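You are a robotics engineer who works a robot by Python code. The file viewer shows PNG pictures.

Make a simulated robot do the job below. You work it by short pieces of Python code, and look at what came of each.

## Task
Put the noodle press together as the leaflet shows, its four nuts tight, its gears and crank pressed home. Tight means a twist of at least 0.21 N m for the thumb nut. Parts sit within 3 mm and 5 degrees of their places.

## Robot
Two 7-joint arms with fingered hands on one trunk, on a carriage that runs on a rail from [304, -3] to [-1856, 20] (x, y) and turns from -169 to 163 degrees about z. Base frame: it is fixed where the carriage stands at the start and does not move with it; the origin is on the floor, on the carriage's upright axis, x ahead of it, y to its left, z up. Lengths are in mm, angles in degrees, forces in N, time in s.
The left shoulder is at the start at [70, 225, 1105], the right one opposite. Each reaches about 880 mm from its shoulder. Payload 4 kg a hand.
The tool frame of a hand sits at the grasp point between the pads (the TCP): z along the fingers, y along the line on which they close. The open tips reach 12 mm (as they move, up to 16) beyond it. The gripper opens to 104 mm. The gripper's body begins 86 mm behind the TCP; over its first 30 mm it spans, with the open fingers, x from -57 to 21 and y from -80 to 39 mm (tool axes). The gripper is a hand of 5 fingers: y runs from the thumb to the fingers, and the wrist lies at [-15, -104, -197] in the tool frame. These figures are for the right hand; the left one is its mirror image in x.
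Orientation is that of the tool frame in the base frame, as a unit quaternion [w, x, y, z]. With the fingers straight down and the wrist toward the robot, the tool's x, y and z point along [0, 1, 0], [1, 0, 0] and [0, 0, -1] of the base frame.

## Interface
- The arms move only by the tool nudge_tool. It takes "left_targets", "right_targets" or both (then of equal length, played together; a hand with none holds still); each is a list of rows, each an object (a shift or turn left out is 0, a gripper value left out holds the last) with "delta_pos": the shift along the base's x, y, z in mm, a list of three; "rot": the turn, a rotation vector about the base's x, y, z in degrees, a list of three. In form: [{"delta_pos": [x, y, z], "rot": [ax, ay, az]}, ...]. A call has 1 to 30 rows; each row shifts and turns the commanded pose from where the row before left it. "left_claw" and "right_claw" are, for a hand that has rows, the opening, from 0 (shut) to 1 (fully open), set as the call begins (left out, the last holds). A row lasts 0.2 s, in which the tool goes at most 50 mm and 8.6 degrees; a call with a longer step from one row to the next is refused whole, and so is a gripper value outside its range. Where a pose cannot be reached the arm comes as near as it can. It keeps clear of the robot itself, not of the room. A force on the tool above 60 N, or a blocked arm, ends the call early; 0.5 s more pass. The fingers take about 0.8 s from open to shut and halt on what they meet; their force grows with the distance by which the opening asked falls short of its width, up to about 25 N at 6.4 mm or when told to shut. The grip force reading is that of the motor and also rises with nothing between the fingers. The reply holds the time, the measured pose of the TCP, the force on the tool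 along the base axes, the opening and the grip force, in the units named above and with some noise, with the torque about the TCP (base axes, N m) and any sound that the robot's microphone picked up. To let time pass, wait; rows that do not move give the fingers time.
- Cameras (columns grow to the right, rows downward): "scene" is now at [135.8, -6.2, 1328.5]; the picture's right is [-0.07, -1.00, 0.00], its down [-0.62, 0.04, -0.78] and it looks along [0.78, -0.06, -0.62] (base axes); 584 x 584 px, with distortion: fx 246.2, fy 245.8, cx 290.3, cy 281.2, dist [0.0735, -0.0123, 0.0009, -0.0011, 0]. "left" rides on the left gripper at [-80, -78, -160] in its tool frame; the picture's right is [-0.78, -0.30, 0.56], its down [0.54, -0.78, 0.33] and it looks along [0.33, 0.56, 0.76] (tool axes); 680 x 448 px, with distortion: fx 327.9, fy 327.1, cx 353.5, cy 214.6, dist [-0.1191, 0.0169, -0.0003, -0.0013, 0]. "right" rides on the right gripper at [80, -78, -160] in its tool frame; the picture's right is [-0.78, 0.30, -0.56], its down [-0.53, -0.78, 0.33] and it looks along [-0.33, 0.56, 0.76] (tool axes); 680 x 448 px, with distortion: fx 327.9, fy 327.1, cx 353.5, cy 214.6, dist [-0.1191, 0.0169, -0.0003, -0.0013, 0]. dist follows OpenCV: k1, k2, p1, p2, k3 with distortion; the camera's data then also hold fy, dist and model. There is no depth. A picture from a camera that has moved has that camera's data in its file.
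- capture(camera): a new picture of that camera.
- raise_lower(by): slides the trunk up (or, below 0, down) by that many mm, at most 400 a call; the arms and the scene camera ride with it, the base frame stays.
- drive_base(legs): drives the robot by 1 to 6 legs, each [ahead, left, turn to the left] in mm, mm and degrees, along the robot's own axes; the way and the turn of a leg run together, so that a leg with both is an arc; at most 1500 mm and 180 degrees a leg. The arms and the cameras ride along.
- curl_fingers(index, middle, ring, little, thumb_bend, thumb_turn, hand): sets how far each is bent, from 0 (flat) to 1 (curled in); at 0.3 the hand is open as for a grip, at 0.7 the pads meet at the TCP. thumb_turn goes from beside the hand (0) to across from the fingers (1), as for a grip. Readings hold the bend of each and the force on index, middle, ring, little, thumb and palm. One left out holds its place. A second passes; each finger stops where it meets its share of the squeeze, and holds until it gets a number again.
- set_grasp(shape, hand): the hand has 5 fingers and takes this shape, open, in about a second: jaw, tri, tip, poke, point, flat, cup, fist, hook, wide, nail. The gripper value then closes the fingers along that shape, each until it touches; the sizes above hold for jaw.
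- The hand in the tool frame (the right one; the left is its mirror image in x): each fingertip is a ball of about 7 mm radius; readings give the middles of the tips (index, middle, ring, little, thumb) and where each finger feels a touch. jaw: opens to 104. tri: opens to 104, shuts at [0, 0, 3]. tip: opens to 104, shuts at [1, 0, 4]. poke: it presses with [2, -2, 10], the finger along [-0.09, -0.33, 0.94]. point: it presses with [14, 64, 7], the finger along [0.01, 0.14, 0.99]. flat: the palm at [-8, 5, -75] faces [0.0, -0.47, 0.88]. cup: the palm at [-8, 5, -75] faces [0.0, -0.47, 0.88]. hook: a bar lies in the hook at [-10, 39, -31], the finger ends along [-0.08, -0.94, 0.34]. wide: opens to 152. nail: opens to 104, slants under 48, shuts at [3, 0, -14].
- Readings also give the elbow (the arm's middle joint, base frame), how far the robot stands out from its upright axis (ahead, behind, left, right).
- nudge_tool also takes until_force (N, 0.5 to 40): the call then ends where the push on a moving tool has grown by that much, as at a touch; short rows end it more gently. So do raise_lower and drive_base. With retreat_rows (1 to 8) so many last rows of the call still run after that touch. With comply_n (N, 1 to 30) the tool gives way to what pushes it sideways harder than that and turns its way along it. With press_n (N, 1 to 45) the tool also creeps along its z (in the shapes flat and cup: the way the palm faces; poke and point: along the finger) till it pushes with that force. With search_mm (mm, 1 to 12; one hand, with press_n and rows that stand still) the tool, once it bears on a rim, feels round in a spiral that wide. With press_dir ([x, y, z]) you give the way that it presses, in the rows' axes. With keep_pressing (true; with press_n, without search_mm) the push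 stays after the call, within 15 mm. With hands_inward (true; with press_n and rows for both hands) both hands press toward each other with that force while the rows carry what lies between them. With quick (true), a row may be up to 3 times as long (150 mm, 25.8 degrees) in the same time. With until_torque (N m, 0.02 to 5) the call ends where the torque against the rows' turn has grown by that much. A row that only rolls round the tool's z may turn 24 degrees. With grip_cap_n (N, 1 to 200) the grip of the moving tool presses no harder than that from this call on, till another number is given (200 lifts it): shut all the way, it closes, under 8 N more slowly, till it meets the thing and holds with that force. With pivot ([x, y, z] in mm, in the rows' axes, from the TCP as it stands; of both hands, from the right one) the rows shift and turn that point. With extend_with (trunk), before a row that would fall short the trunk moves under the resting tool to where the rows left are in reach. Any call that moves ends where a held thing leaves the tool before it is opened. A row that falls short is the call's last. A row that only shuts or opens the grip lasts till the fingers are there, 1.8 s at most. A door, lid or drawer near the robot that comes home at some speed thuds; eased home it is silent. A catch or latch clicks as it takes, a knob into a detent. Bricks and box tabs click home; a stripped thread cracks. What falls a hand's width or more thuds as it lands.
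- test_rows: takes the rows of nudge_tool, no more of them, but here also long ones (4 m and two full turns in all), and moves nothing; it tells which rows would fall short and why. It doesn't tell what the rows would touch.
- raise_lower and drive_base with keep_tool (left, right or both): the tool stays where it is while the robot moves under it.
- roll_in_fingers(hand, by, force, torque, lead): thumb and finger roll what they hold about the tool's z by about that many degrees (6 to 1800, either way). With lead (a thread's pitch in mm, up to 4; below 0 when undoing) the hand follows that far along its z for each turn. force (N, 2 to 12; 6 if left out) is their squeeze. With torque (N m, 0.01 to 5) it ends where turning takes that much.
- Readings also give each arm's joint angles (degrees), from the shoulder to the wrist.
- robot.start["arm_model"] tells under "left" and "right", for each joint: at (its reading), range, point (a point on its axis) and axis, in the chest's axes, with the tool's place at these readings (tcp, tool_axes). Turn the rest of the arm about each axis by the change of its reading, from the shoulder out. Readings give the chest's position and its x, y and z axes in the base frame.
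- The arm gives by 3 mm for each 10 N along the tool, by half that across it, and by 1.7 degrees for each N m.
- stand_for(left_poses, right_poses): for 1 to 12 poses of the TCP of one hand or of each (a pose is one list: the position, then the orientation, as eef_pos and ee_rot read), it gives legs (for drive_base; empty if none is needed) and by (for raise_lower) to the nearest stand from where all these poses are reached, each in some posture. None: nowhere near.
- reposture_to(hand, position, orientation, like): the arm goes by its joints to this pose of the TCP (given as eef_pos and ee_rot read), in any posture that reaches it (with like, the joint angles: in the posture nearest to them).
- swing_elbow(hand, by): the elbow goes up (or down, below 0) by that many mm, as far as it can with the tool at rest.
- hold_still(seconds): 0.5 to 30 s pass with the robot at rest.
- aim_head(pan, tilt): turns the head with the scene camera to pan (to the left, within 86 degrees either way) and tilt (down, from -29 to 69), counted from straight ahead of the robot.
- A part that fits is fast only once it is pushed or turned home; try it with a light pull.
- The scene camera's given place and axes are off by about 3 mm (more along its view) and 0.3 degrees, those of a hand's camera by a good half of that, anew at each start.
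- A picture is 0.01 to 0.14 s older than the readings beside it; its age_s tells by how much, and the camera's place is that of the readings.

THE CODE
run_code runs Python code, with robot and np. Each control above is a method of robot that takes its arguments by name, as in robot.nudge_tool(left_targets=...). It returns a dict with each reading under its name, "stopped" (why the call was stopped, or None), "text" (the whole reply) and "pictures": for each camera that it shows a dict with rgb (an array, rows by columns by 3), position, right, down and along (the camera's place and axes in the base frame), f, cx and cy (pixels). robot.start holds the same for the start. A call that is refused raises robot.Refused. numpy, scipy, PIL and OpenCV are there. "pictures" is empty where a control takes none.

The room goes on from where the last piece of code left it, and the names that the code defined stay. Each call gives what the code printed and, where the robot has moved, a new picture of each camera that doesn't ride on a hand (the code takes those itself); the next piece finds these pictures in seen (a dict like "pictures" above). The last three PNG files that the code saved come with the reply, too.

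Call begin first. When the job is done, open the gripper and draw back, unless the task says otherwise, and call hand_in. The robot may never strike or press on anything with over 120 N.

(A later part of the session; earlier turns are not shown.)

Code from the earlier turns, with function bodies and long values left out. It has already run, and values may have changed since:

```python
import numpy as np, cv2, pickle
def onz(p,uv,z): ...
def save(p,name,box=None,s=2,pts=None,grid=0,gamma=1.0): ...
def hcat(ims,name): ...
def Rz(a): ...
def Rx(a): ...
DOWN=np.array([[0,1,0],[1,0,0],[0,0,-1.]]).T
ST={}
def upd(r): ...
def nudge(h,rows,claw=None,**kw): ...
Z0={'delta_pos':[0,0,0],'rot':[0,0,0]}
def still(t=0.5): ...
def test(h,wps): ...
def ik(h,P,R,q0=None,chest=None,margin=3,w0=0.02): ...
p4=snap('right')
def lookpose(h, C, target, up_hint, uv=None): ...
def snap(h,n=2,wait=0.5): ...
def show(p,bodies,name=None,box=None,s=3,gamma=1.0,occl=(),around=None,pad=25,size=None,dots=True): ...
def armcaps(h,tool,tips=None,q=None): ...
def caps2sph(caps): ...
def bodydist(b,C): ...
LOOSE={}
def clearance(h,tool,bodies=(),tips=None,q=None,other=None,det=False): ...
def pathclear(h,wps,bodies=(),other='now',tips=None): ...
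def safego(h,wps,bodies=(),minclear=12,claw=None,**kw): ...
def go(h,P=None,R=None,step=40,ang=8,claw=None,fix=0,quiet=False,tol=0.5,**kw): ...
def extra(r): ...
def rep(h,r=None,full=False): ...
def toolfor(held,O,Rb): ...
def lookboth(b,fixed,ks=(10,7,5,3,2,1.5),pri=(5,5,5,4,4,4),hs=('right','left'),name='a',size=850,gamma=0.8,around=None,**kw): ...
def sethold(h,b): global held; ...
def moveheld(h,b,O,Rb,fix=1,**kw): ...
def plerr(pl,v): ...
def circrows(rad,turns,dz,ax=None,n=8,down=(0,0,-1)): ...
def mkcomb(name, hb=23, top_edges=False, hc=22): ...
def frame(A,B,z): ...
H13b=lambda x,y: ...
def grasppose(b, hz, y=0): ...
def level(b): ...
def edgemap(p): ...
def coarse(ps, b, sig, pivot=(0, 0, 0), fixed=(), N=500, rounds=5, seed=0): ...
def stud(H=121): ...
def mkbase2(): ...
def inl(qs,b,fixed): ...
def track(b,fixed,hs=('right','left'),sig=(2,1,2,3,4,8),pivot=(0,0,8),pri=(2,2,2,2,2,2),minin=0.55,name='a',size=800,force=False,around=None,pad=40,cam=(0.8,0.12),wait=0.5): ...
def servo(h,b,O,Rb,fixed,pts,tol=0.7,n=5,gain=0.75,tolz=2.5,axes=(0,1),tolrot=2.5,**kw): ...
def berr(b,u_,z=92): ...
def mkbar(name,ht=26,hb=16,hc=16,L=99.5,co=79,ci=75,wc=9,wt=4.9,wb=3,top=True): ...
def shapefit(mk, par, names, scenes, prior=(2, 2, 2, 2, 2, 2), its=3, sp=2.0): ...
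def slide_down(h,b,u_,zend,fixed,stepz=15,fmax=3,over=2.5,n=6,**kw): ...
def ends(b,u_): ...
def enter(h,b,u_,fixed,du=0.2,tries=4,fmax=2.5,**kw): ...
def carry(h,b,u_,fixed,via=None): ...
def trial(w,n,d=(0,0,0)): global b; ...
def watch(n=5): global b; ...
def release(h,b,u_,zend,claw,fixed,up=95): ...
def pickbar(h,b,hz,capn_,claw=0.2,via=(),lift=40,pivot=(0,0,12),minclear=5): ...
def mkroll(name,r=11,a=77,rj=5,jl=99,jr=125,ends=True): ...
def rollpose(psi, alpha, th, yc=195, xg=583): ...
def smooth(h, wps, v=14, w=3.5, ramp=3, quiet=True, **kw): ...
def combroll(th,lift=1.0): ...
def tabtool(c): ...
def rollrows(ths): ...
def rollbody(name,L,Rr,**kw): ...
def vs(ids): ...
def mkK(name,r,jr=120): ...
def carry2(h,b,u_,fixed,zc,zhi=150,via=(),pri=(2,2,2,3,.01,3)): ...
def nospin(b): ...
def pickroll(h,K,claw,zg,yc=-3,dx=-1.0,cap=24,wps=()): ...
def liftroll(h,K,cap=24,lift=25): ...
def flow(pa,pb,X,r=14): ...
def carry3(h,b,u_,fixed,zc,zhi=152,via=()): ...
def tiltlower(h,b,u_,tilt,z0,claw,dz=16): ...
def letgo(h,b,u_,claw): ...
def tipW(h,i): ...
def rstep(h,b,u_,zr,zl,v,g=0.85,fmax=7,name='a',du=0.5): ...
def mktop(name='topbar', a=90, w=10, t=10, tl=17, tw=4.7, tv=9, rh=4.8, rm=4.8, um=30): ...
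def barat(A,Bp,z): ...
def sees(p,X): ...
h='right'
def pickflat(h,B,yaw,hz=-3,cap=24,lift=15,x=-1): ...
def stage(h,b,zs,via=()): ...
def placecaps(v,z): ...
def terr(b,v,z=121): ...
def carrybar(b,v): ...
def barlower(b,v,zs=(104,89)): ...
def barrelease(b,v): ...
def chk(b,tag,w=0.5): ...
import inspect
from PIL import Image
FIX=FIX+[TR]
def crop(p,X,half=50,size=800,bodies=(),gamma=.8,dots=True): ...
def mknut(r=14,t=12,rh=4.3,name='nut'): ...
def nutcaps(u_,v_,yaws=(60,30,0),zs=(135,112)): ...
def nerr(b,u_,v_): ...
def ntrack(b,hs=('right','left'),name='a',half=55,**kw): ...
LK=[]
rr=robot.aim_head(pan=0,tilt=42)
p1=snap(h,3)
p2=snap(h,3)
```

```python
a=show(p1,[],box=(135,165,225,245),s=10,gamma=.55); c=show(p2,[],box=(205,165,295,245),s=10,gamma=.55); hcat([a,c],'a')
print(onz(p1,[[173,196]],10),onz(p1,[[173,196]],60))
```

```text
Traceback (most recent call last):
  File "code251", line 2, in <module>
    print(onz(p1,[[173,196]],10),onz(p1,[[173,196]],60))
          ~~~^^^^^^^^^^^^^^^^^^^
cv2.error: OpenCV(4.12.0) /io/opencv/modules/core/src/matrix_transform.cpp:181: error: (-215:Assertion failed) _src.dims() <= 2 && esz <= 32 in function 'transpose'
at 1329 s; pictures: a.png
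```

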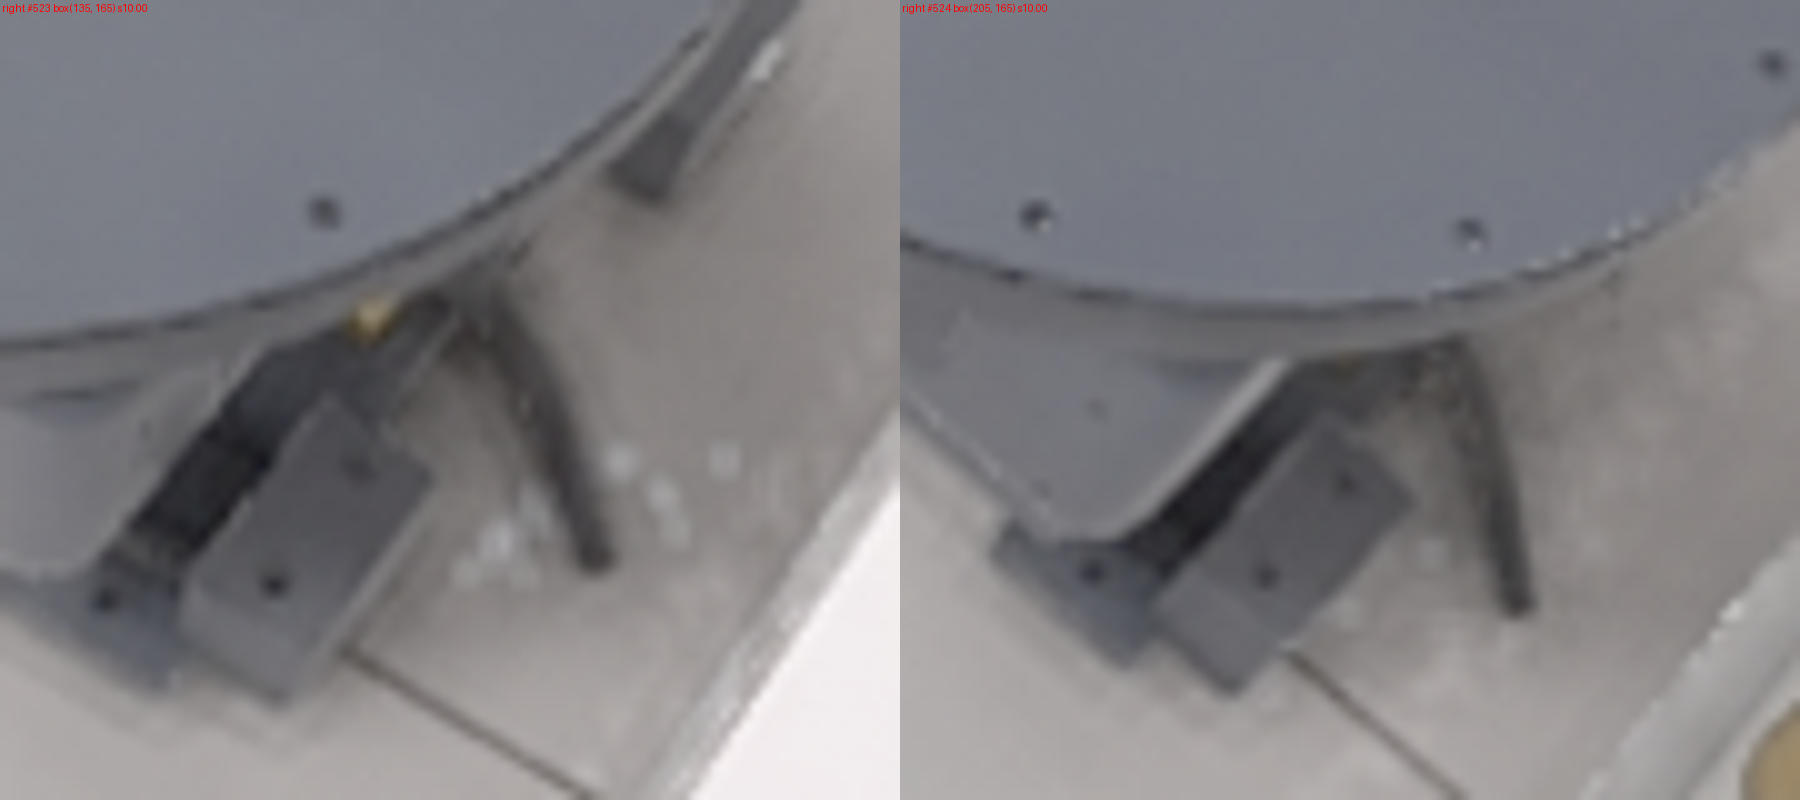

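```python
safego(h,[(np.array([700,-420,900.]),Rz(75)@DOWN),(np.array([900,-400,900.]),Rz(45)@DOWN)],FIX+list(LOOSE.values())); p3=snap(h,3)
safego(h,[(np.array([960,-400,850.]),Rz(60)@Rx(15)@DOWN)],FIX+list(LOOSE.values())); p4=snap(h,3); rep(h,full=True)
save(p3,'a',s=2.4); save(p4,'b',s=2.4)
```

```text
path {} ikerr 0.0 q [ 104.   65. -112.   79.  122.  -52.  -43.]
path {'room': 59.5} ikerr 6.1 q [  84.   29. -102.    7.  143.  -90.  -80.]
Traceback (most recent call last):
  File "code252", line 2, in <module>
    safego(h,[(np.array([960,-400,850.]),Rz(60)@Rx(15)@DOWN)],FIX+list(LOOSE.values())); p4=snap(h,3); rep(h,full=True)
    ~~~~~~^^^^^^^^^^^^^^^^^^^^^^^^^^^^^^^^^^^^^^^^^^^^^^^^^^^^^^^^^^^^^^^^^^^^^^^^^^^^^
AssertionError: path not clear
at 1333 s; pictures: scene
```

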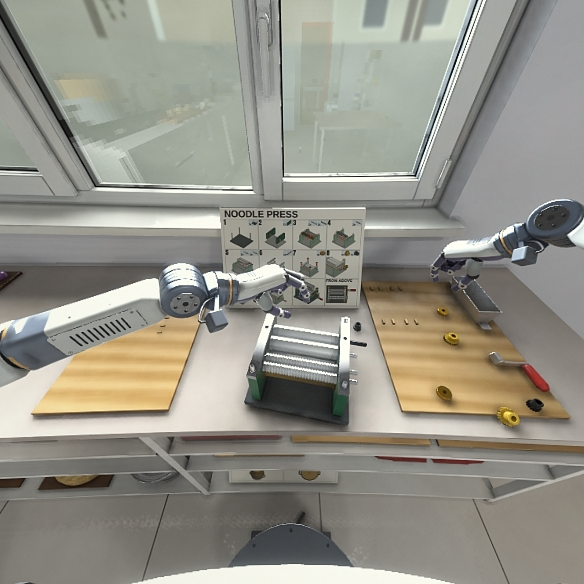

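```python
save(p3,'a',s=2.4)
for T in [(np.array([930,-290,850.]),Rz(90)@DOWN),(np.array([920,-290,860.]),Rz(75)@DOWN),(np.array([900,-280,860.]),Rz(75)@DOWN)]:
    c,e=pathclear(h,[T],FIX+list(LOOSE.values()))
    if c>20 and e<1: safego(h,[T],FIX); break
p4=snap(h,3); save(p4,'b',s=2.4)
```

```text
path {'leaflet': 45.2} ikerr 0.0 q [  90.   41. -104.   54.  136.  -74.  -87.]
path {'leaflet': 45.2} ikerr 0.0 q [  90.   41. -104.   54.  136.  -74.  -87.]
at 1335 s; pictures: scene, a.png, b.png
```

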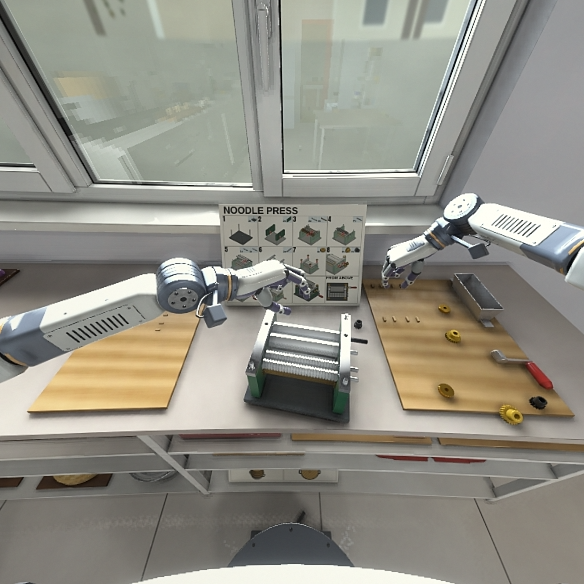

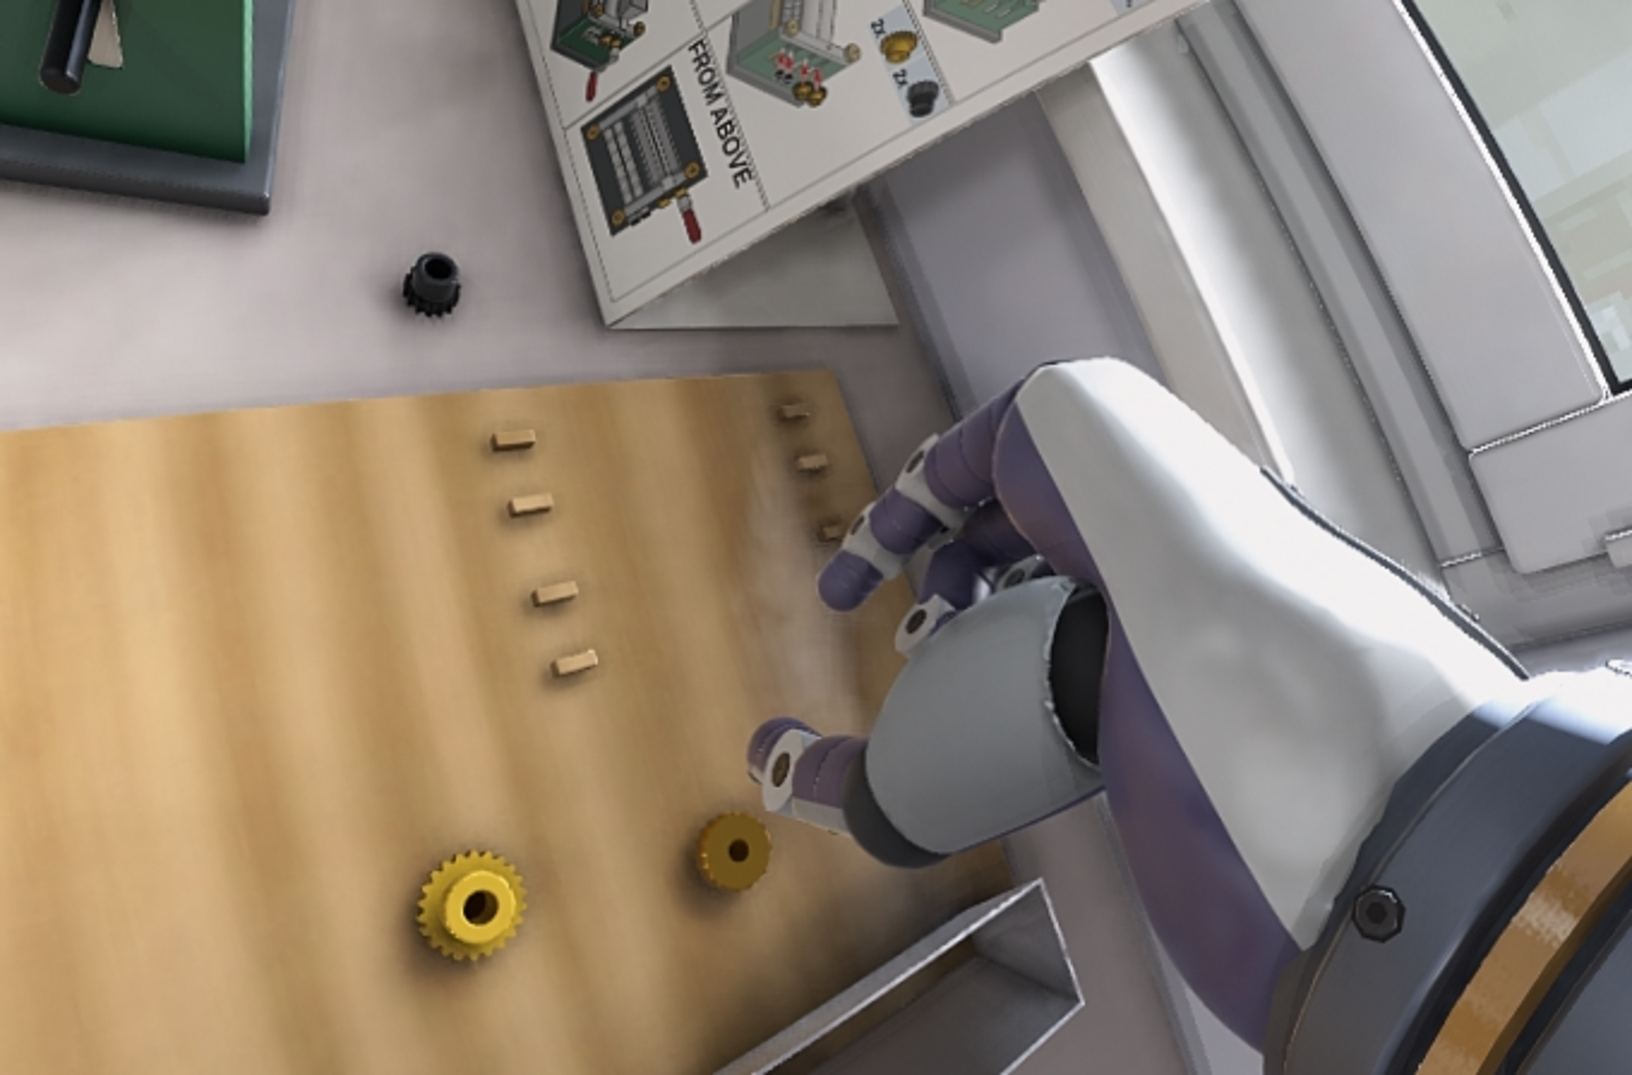

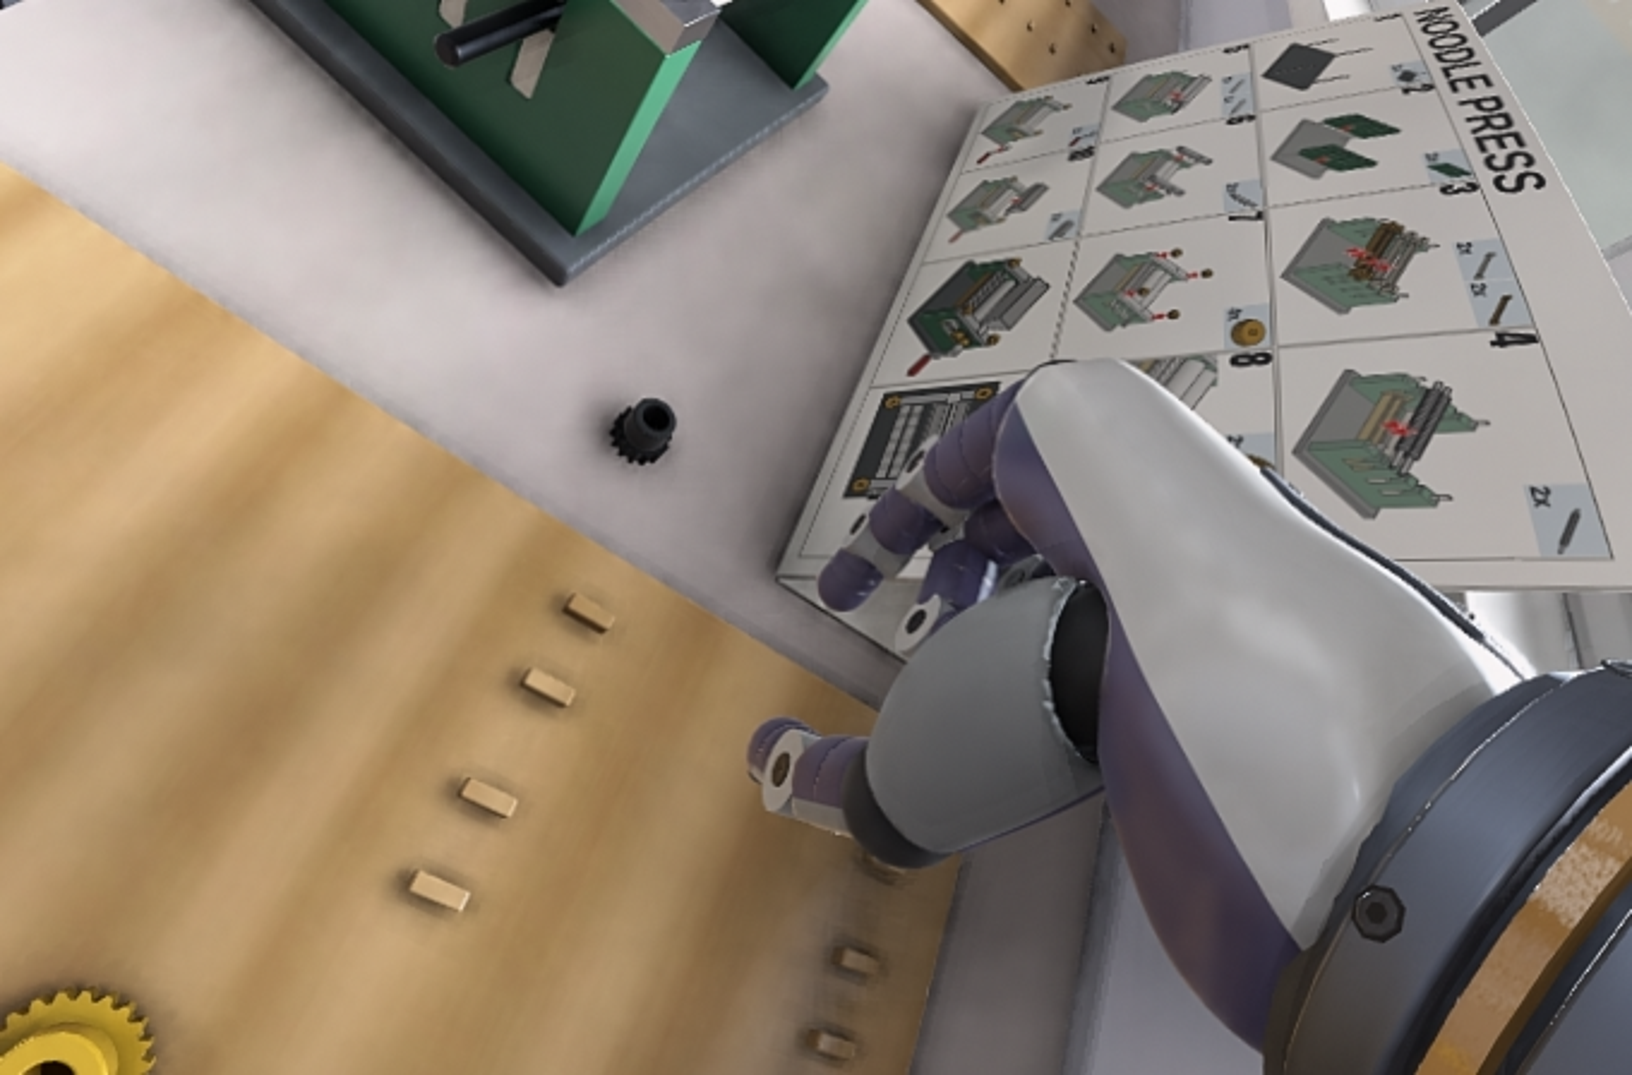

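```python
safego('left',[(np.array([760,200,930.]),Rz(-70)@DOWN),(np.array([660,380,900.]),Rz(-90)@DOWN)],FIX); p5=snap('left',3)
safego('left',[(np.array([560,470,850.]),Rz(-100)@DOWN)],FIX); p6=snap('left',3); rep('left',full=True)
save(p5,'a',s=2.4); save(p6,'b',s=2.4)
```

```text
path {'plate': 59.4, 'topbar': 46.6, 'base': 57.2} ikerr 0.0 q [ 68.  95. -70. 112. 127. -77. -78.]
path {} ikerr 0.0 q [  63.  109.  -81.  108.  130.  -81. -110.]
l P[556.2, 471.1, 851.4] F[-0.1, 0.1, -0.5] T[0.0, 0.0, 0.01] gap 36.5 ff[0.0, 0.1, 0.0, 0.0, 0.0]
   j[62.9, 110.2, -81.3, 109.0, 130.0, -81.1, -109.4] z[-0.002, 0.002, -1.0] y[-0.167, -0.986, -0.002] elbow[285.5, 548.5, 1151.8]
   tips[[-9.4, 24.8, 4.0], [8.8, 25.1, 4.8], [25.4, -7.5, -55.0], [36.9, -7.5, -61.7], [0.0, -26.1, 3.0]]
at 1341 s; pictures: scene, a.png, b.png
```

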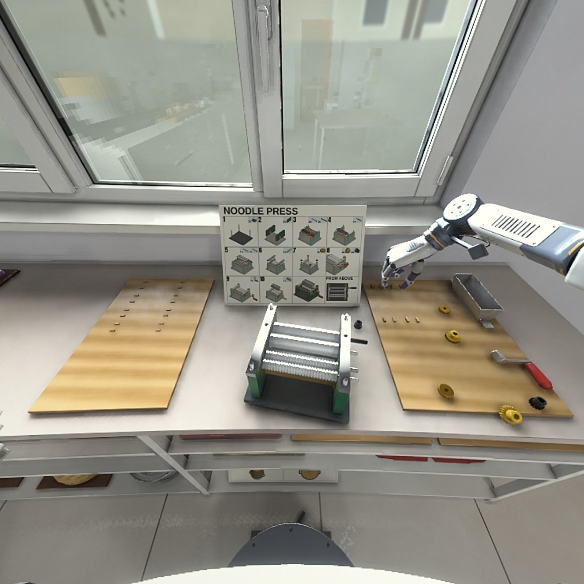

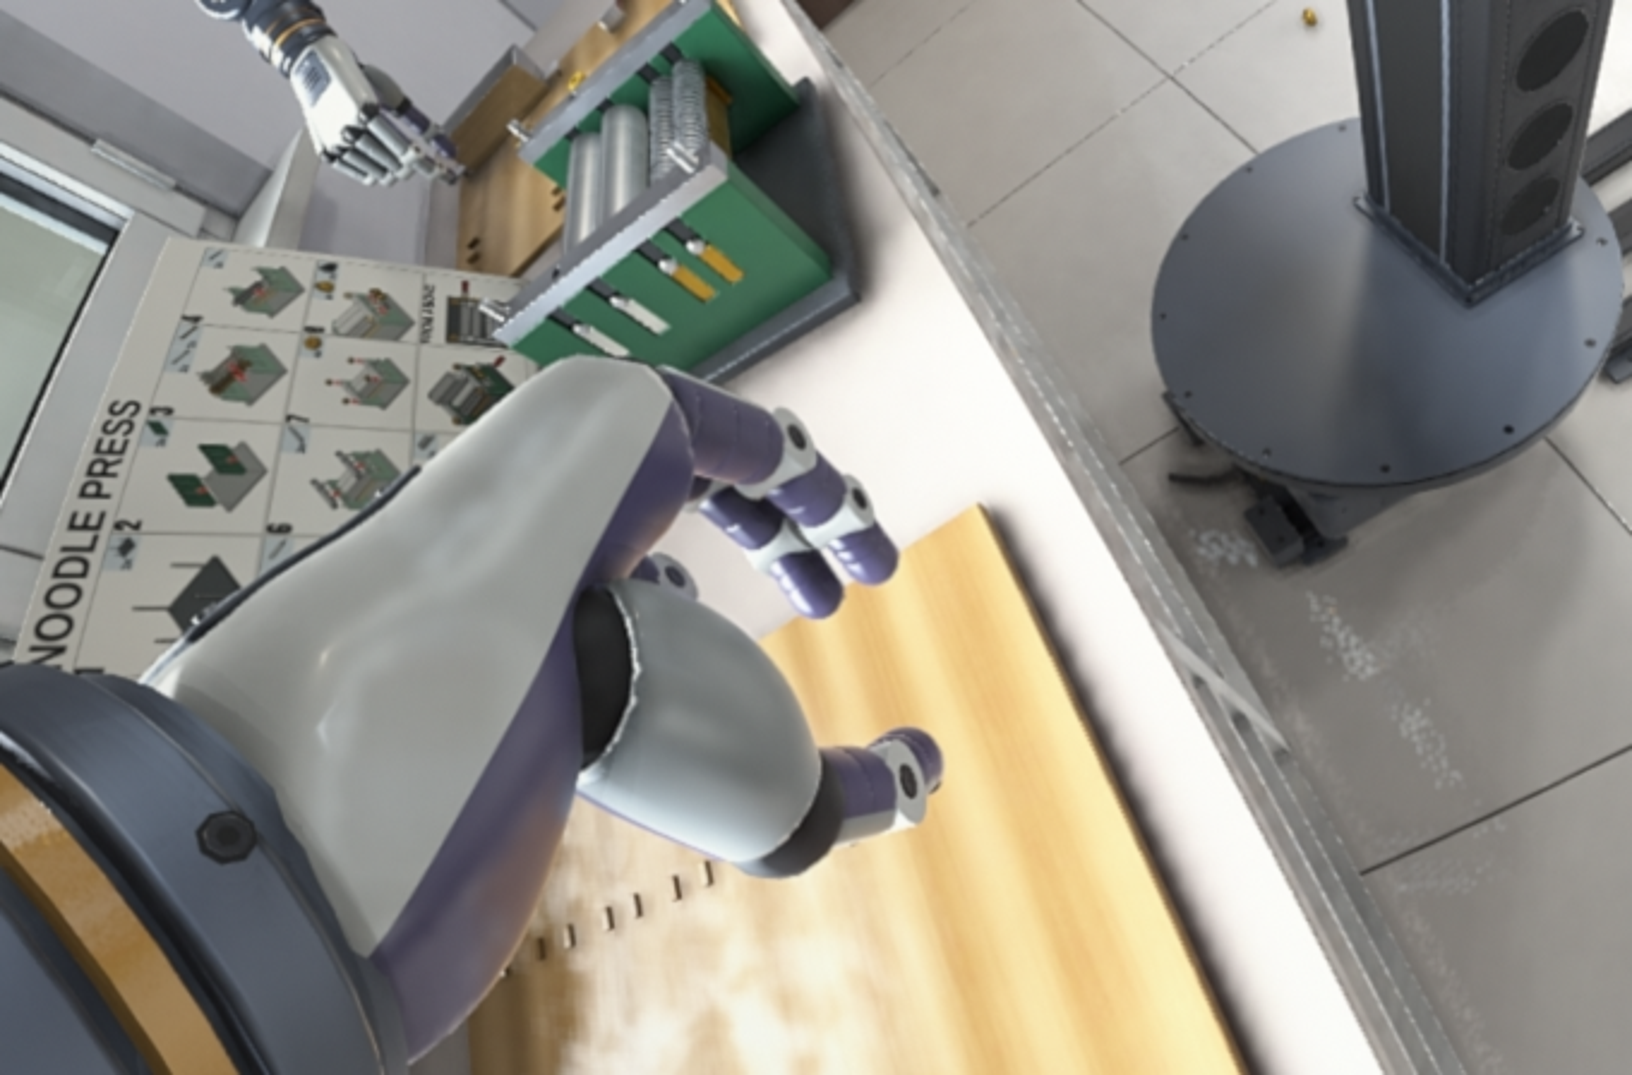

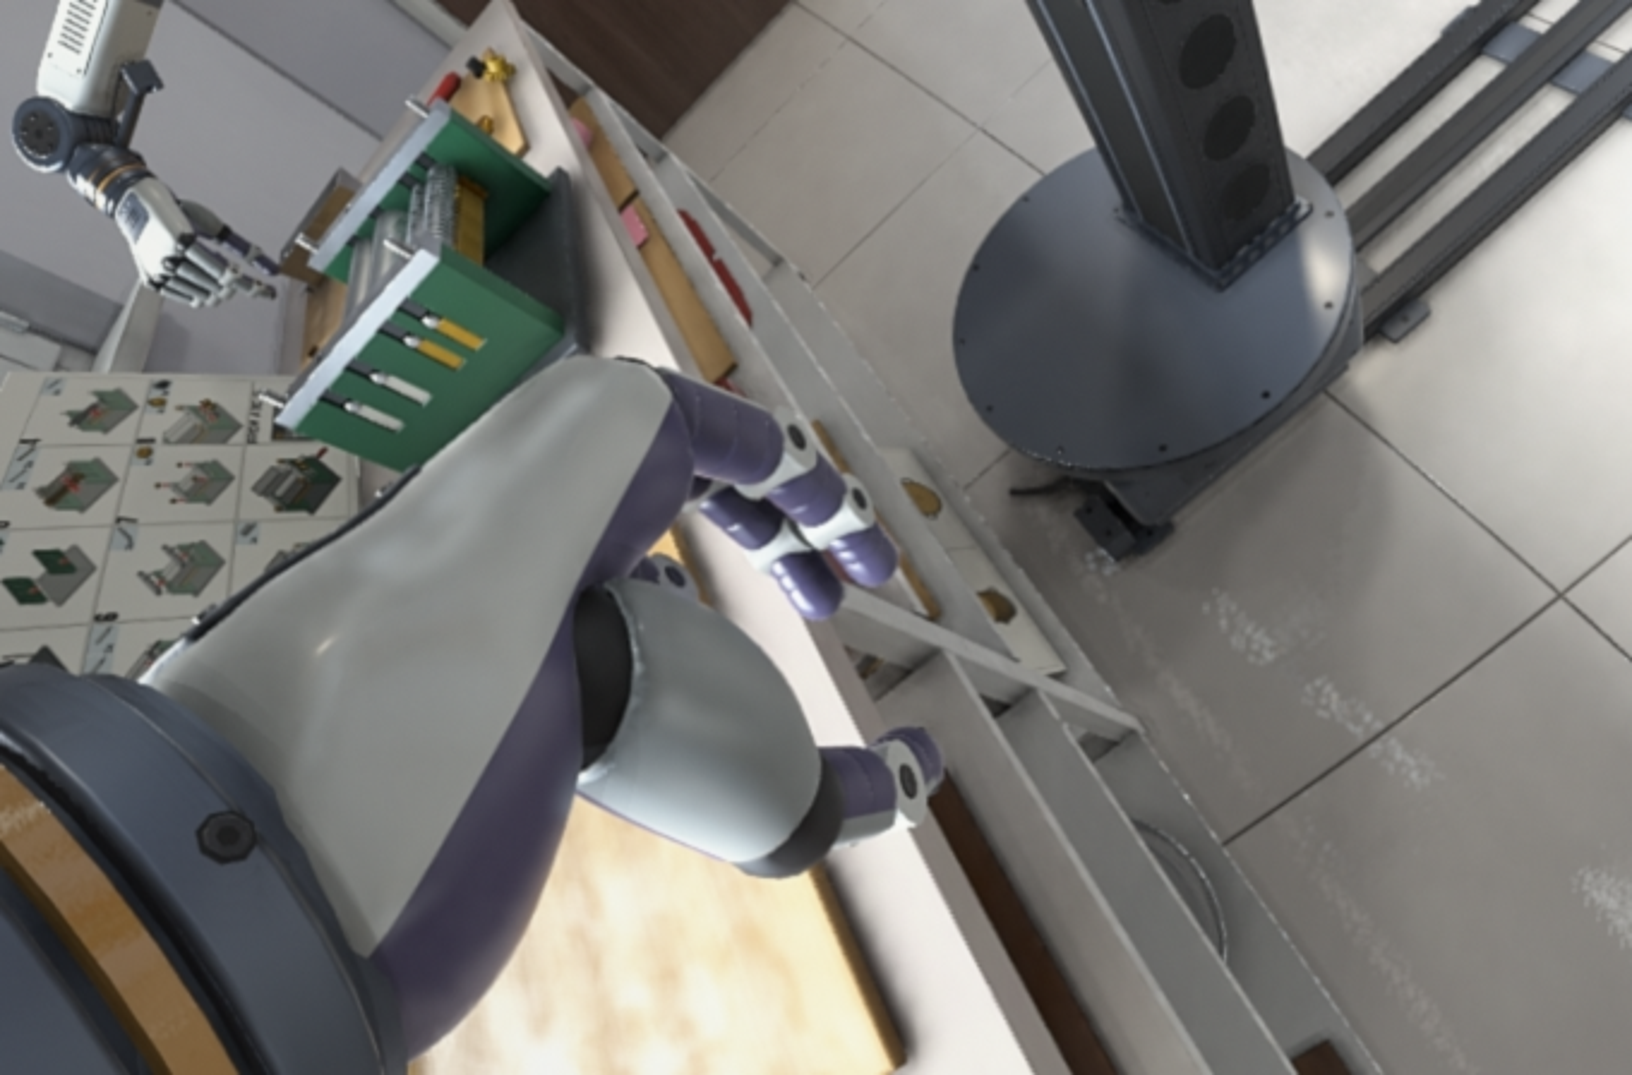

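```python
X=onz(p5,(545.4,7.1),12); print(X)
show(p5,[],'a',box=(525,0,565,30),s=25)
from scipy.spatial.transform import Rotation as Ro
def qof(R): x,y,z,w=Ro.from_matrix(R).as_quat(); return [w,x,y,z]
for yw in (-90,-60,-120,0,180):
    ps_=[list(map(float,X))+qof(Rz(yw)@DOWN),list(map(float,X+[0,0,100]))+qof(Rz(yw)@DOWN)]
    try: rr=robot.stand_for(right_poses=ps_); print(yw,{k:v for k,v in rr.items() if k not in ('pictures',)})
    except Exception as e: print(yw,e)
```

```text
[ -44.   -611.95   12.  ]
-90 {'stopped': None, 'text': 'legs: [[-71.3, 0.7, 0.0]]\nby: -600.0', 'legs': [[-71.3, 0.7, 0.0]], 'by': -600.0}
-60 {'stopped': None, 'text': 'legs: [[-151.4, 1.0, 0.0]]\nby: -600.0', 'legs': [[-151.4, 1.0, 0.0]], 'by': -600.0}
-120 {'stopped': None, 'text': 'legs: [[-71.3, 0.7, 0.0]]\nby: -600.0', 'legs': [[-71.3, 0.7, 0.0]], 'by': -600.0}
0 {'stopped': None, 'text': 'legs: [[-371.3, 1.9, 0.0]]\nby: -600.0', 'legs': [[-371.3, 1.9, 0.0]], 'by': -600.0}
180 {'stopped': None, 'text': 'legs: [[-71.3, 0.7, 0.0]]\nby: -600.0', 'legs': [[-71.3, 0.7, 0.0]], 'by': -600.0}
at 1341 s; pictures: scene, a.png
```

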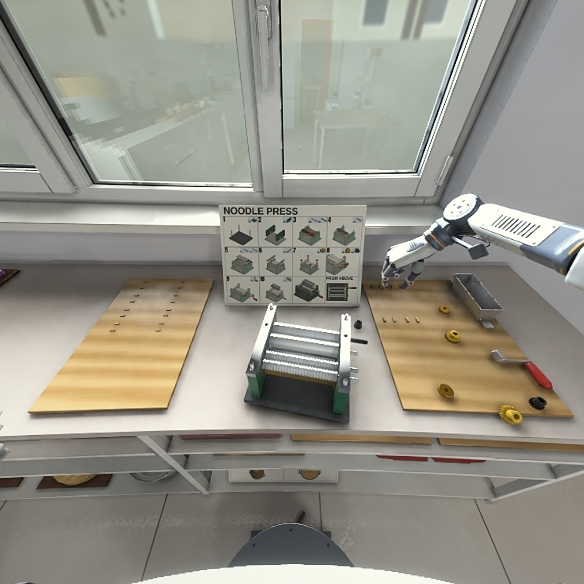

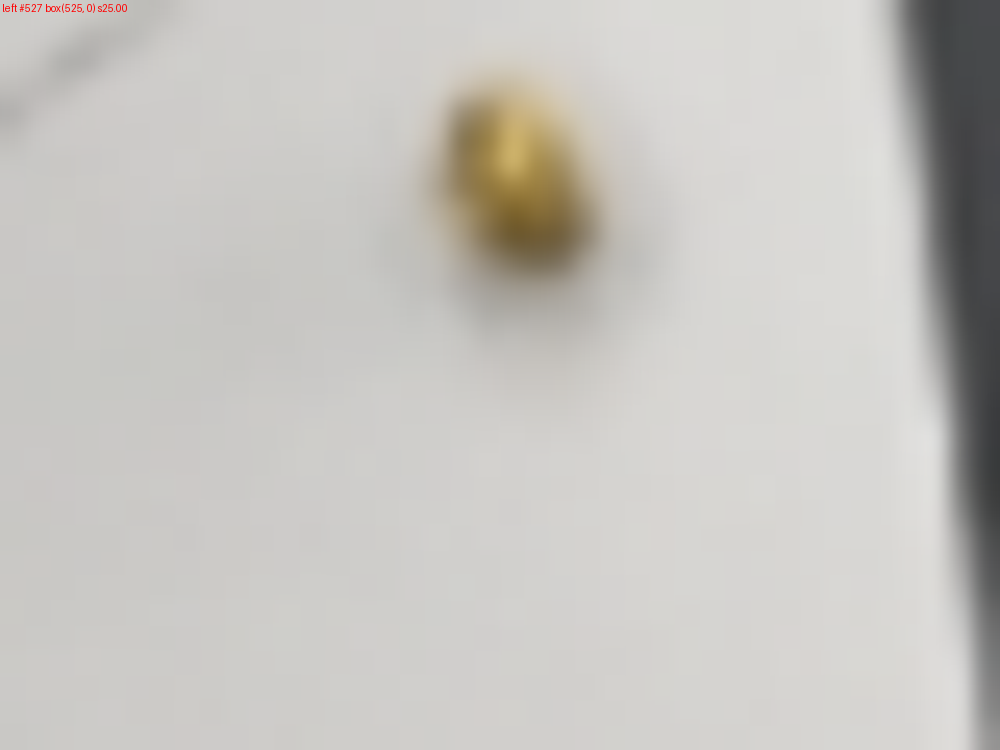

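```python
print('cabinet corner',onz(p2,(329,52),0),onz(p2,(290,14),0),onz(p1,(248,23),0))
print('door foot',onz(p6,(664/2.4,140/2.4),0),onz(p6,(790/2.4,5/2.4),0))
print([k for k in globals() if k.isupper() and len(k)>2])
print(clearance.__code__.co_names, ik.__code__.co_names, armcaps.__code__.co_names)
for k in ('ROOM',):
    if k in globals(): print(globals()[k])
print(robot.start['left_eef_pos'],robot.start['right_eef_pos'],robot.start['left_joint angles'],robot.start['right_joint angles'],robot.start['left_ee_rot'],robot.start['stands out'])
```

```text
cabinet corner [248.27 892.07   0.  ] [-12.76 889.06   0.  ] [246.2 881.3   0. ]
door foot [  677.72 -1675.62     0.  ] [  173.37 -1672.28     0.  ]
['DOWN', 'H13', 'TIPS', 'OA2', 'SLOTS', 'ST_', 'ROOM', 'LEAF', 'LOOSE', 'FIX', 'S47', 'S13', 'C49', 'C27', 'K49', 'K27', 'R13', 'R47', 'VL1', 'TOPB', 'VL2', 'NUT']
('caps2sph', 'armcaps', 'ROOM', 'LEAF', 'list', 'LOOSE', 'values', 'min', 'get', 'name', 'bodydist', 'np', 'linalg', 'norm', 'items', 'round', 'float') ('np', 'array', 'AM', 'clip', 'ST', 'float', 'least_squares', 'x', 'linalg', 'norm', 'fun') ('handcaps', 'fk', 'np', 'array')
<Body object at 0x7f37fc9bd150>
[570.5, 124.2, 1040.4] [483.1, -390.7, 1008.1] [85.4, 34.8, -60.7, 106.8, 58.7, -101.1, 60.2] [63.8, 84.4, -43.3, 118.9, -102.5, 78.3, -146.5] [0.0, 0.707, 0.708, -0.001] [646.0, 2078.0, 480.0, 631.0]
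at 1341 s; pictures: none, as the robot has not moved
```

```python
safego(h,[(np.array([830,-330,920.]),Rz(60)@DOWN),(np.array([760,-420,930.]),Rz(20)@DOWN)],FIX)
safego('left',[(np.array([700,350,930.]),Rz(-60)@DOWN)],FIX)
rep(h,full=True); rep('left',full=True)
rr=robot.drive_base(legs=[[-780,0,0]]); upd(rr); print(rr['stopped'],ST['robot x, y, heading'],ST.get('heard'))
rr=robot.aim_head(pan=-40,tilt=40); upd(rr); still(.5); sc=robot.capture(camera='scene')['pictures']['scene']
Image.fromarray(sc['rgb']).resize((1168,1168),Image.BICUBIC).save('a.png'); p=snap(h,3); save(p,'b',s=2); rep(h,full=True)
```

```text
path {} ikerr 0.0 q [ 114.   94. -108.  115.   90.  -59.    2.]
path {} ikerr 0.0 q [ 68.  96. -65. 119. 117. -62. -42.]
r P[759.8, -419.5, 933.4] F[-0.3, -0.1, 0.6] T[-0.02, 0.02, -0.01] gap 31.6 ff[0.0, 0.0, 0.0, 0.1, 0.0]
   j[112.8, 93.5, -107.3, 115.6, 89.9, -58.5, 2.3] z[-0.0, 0.003, -1.0] y[0.94, 0.341, 0.0] elbow[362.3, -566.4, 1098.0]
   tips[[-0.2, 21.5, 4.1], [-7.9, -3.9, -48.1], [-24.8, -7.7, -56.3], [-36.7, -7.8, -61.6], [0.5, -24.4, 3.3]]
l P[702.5, 348.9, 933.6] F[-0.3, 0.6, 0.6] T[0.02, -0.03, -0.02] gap 36.5 ff[0.0, 0.0, 0.0, 0.0, 0.0]
   j[65.6, 95.3, -63.0, 118.6, 116.8, -62.1, -42.0] z[0.002, 0.001, -1.0] y[0.493, -0.87, 0.001] elbow[362.8, 558.0, 1120.9]
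   tips[[-9.4, 24.8, 4.0], [8.8, 25.1, 4.8], [25.4, -7.5, -55.0], [36.9, -7.5, -61.7], [0.0, -26.1, 3.0]]
None [-473.8, 5.4, -2.3] None
r P[-25.3, -422.0, 933.4] F[-0.4, -0.3, 0.4] T[0.03, 0.0, 0.02] gap 31.6 ff[0.0, 0.1, 0.0, 0.0, 0.2]
   j[112.8, 93.5, -107.3, 115.6, 89.9, -58.5, 2.3] z[-0.001, 0.006, -1.0] y[0.95, 0.311, 0.001] elbow[-425.8, -560.2, 1101.6]
   tips[[-0.2, 21.5, 4.1], [-7.9, -3.9, -48.1], [-24.8, -7.7, -56.3], [-36.7, -7.8, -61.6], [0.5, -24.4, 3.3]]
at 1352 s; pictures: scene, a.png, b.png
```

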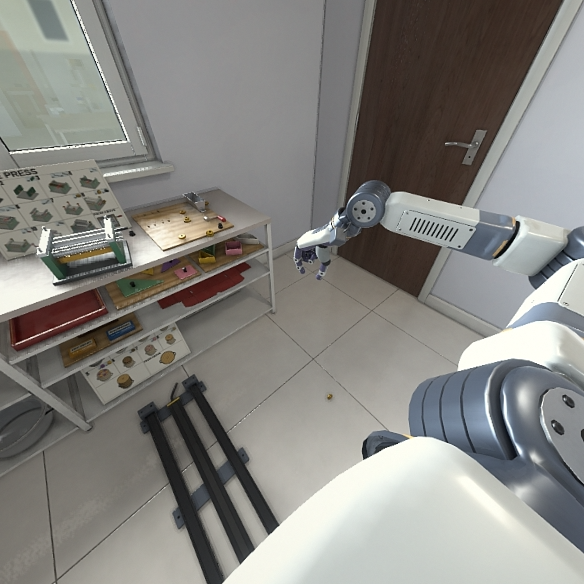

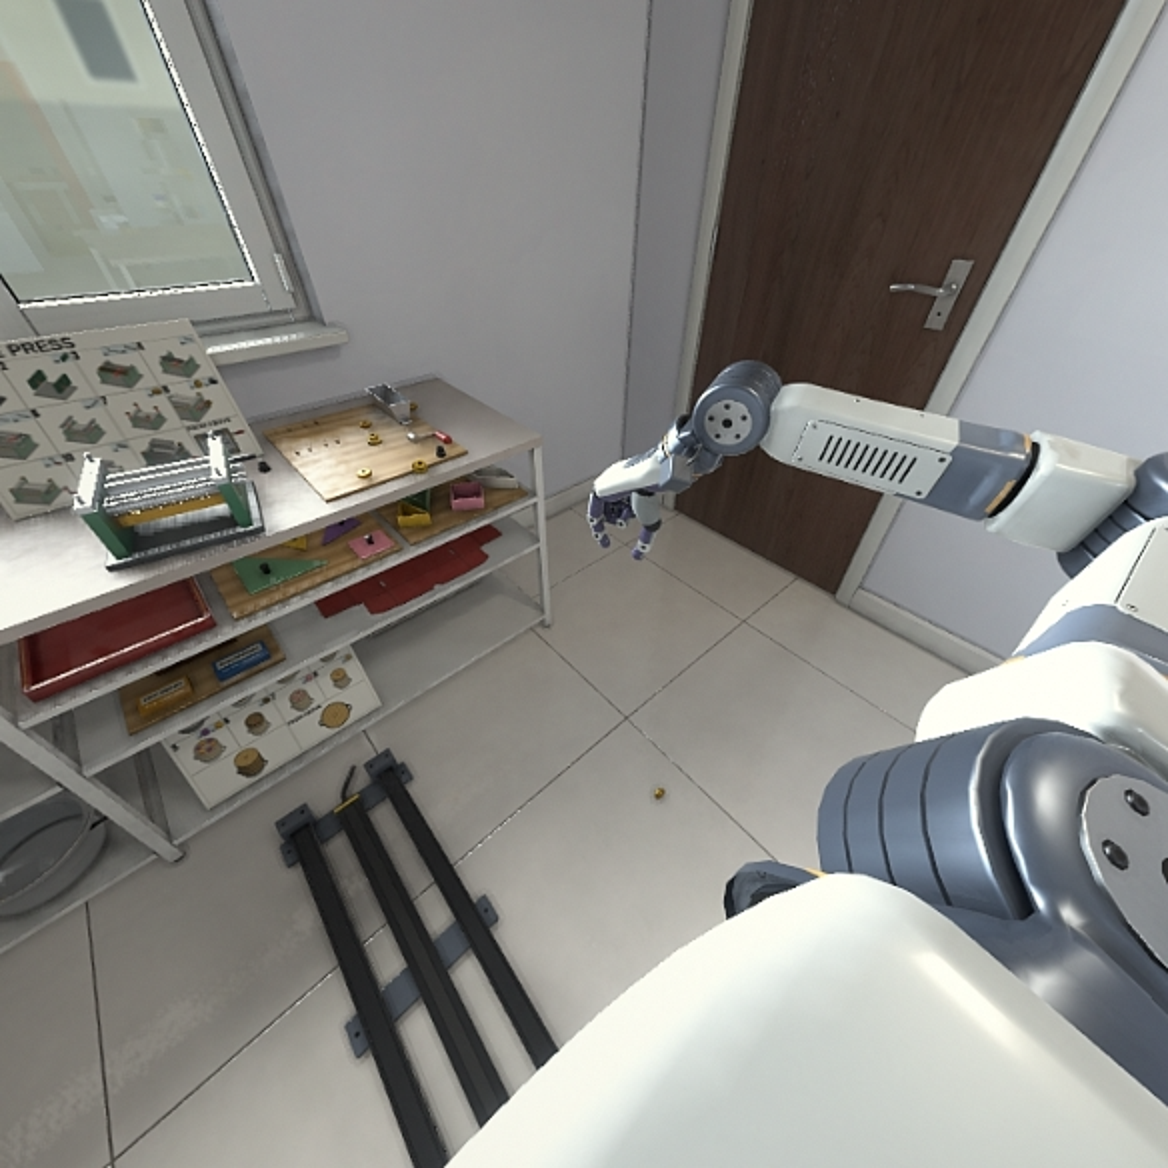

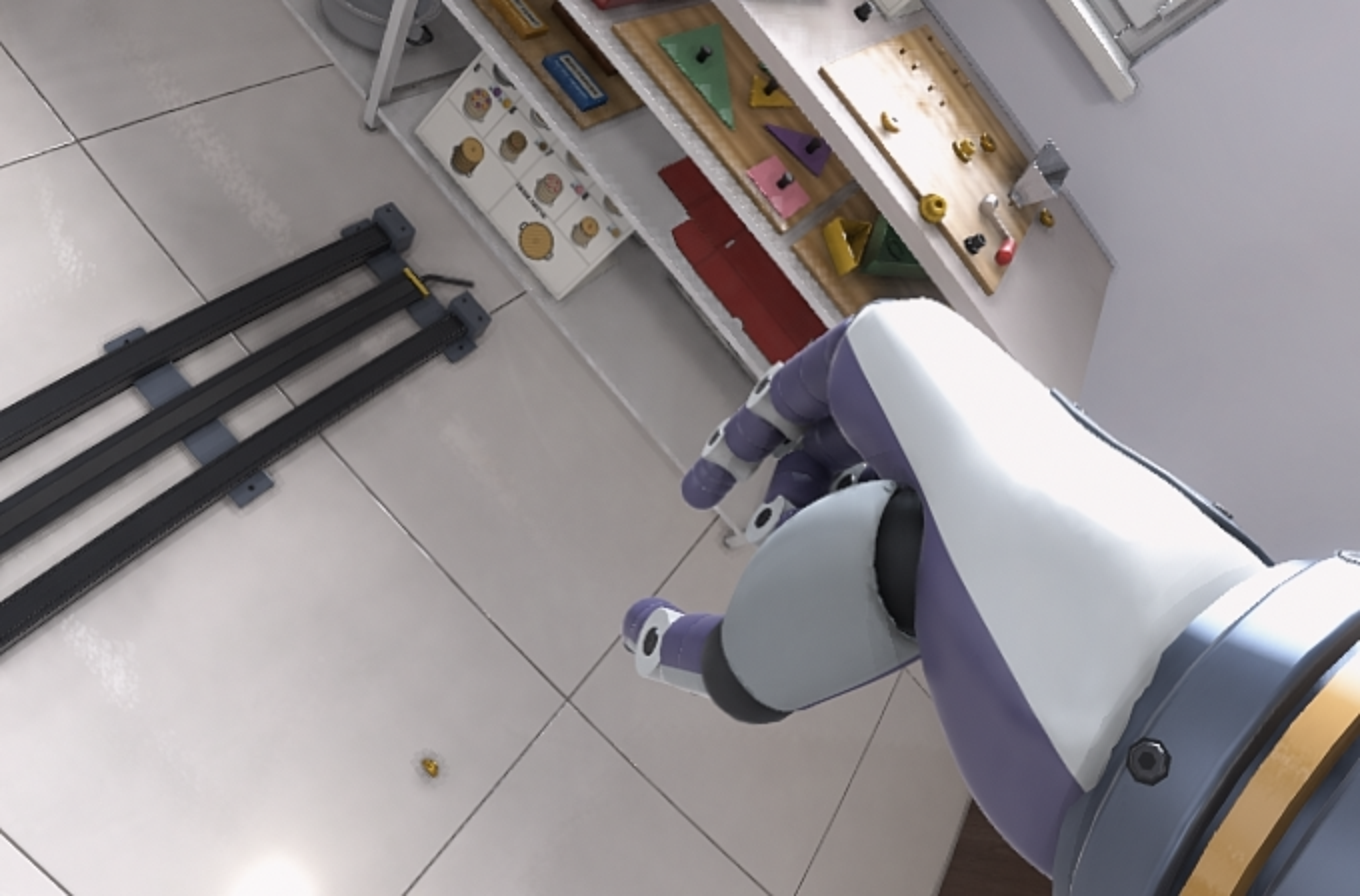

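```python
print(onz(p,(215,383.5),14),onz(sc,(329.3,396.5),14))
X=onz(p,(215,383.5),14)
for by in (-300,-295):
    rr=robot.raise_lower(by=by); upd(rr); print(rr['stopped'],ST['trunk travel left (down, up)'])
rep(h,full=True); rep('left')
r=robot.set_grasp(shape='tri',hand=h); upd(r); r=nudge(h,[Z0]*2,claw=0.42)
for yw in (20,-20,-60):
    T=(X+[0,0,110],Rz(yw)@DOWN); q,e=ik('right',*T,ST['right_joint angles']); q2,e2=ik('right',X+[0,0,0],T[1],q); print(yw,np.round(q),round(e,1),np.round(q2),round(e2,1),test(h,[T,(X,T[1])])[:30])
```

```text
[ -43.52 -616.46   14.  ] [ -42.08 -619.12   14.  ]
None [-301.0, 639.0]
None [-6.0, 934.0]
r P[-26.3, -424.2, 339.0] F[-0.2, 0.1, -0.2] T[0.0, -0.05, -0.02] gap 31.6 ff[0.1, 0.1, 0.1, 0.1, 0.1]
   j[112.1, 93.6, -106.9, 115.6, 89.9, -58.2, 2.3] z[-0.002, 0.004, -1.0] y[0.95, 0.311, -0.001] elbow[-428.5, -563.6, 508.6]
   tips[[-0.2, 21.5, 4.1], [-7.9, -3.9, -48.1], [-24.8, -7.7, -56.3], [-36.7, -7.8, -61.6], [0.5, -24.4, 3.3]]
l P[-60.5, 346.2, 335.6] F[0.1, 0.0, 0.1] T[0.0, -0.03, -0.02] gap 36.5 ff[0.1, 0.1, 0.1, 0.0, 0.0]
20 [  79.   86. -115.   72.  145.  -33.  -71.] 0.1 [ 42.  72. -87.  55. 161. -32. -90.] 0.0 every row is in reach
right fi
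-20 [  93.   90. -127.   90.   62.  -22.   41.] 0.0 [  53.   77. -103.   75.   33.   -9.   73.] 0.1 every row is in reach
right fi
-60 [  86.   84. -120.   95.   40.  -52.   98.] 0.0 [  70.   71. -122.   81.   32.  -40.  116.] 0.0 every row is in reach
right fi
at 1364 s; pictures: scene
```

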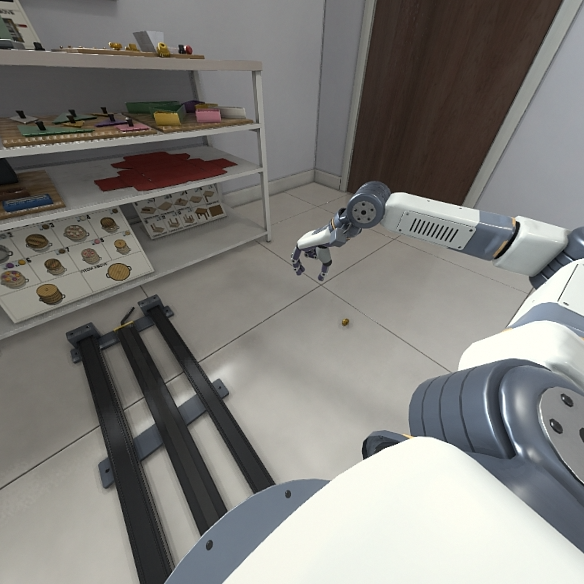

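```python
go(h,X+[0,0,150],Rz(-20)@DOWN,step=35); go(h,X+[0,0,70],Rz(-20)@DOWN,step=20); pa=snap(h,3)
go(h,X+[0,0,70],Rz(-70)@DOWN); pb=snap(h,3); rep(h,full=True)
hcat([crop(p,X,45,800) for p in (pa,pb)],'a')
```

```text
r P[-41.5, -614.9, 163.9] F[-0.4, 0.0, -0.3] T[-0.02, 0.0, -0.01] gap 42.7 ff[0.0, 0.1, 0.0, 0.1, 0.1]
r P[-46.6, -615.4, 84.8] F[0.6, -0.3, 0.8] T[0.0, -0.01, 0.02] gap 42.7 ff[0.0, 0.0, 0.0, 0.1, 0.1]
r P[-43.2, -617.8, 84.6] F[0.0, 0.1, 0.6] T[0.02, 0.01, 0.03] gap 42.7 ff[0.0, 0.1, 0.0, 0.0, 0.1]
r P[-43.0, -617.6, 84.6] F[0.7, 0.1, -0.6] T[-0.01, 0.01, 0.0] gap 42.7 ff[0.0, 0.0, 0.0, 0.1, 0.0]
   j[79.1, 77.8, -118.5, 89.7, 40.6, -54.8, 110.6] z[0.002, 0.002, -1.0] y[0.343, -0.939, -0.002] elbow[-339.3, -555.2, 483.9]
   tips[[9.2, 29.0, 4.9], [-9.2, 28.2, 3.4], [-25.3, -7.0, -54.8], [-36.4, -7.6, -61.7], [-0.2, -29.5, 2.9]]
at 1370 s; pictures: scene, a.png
```

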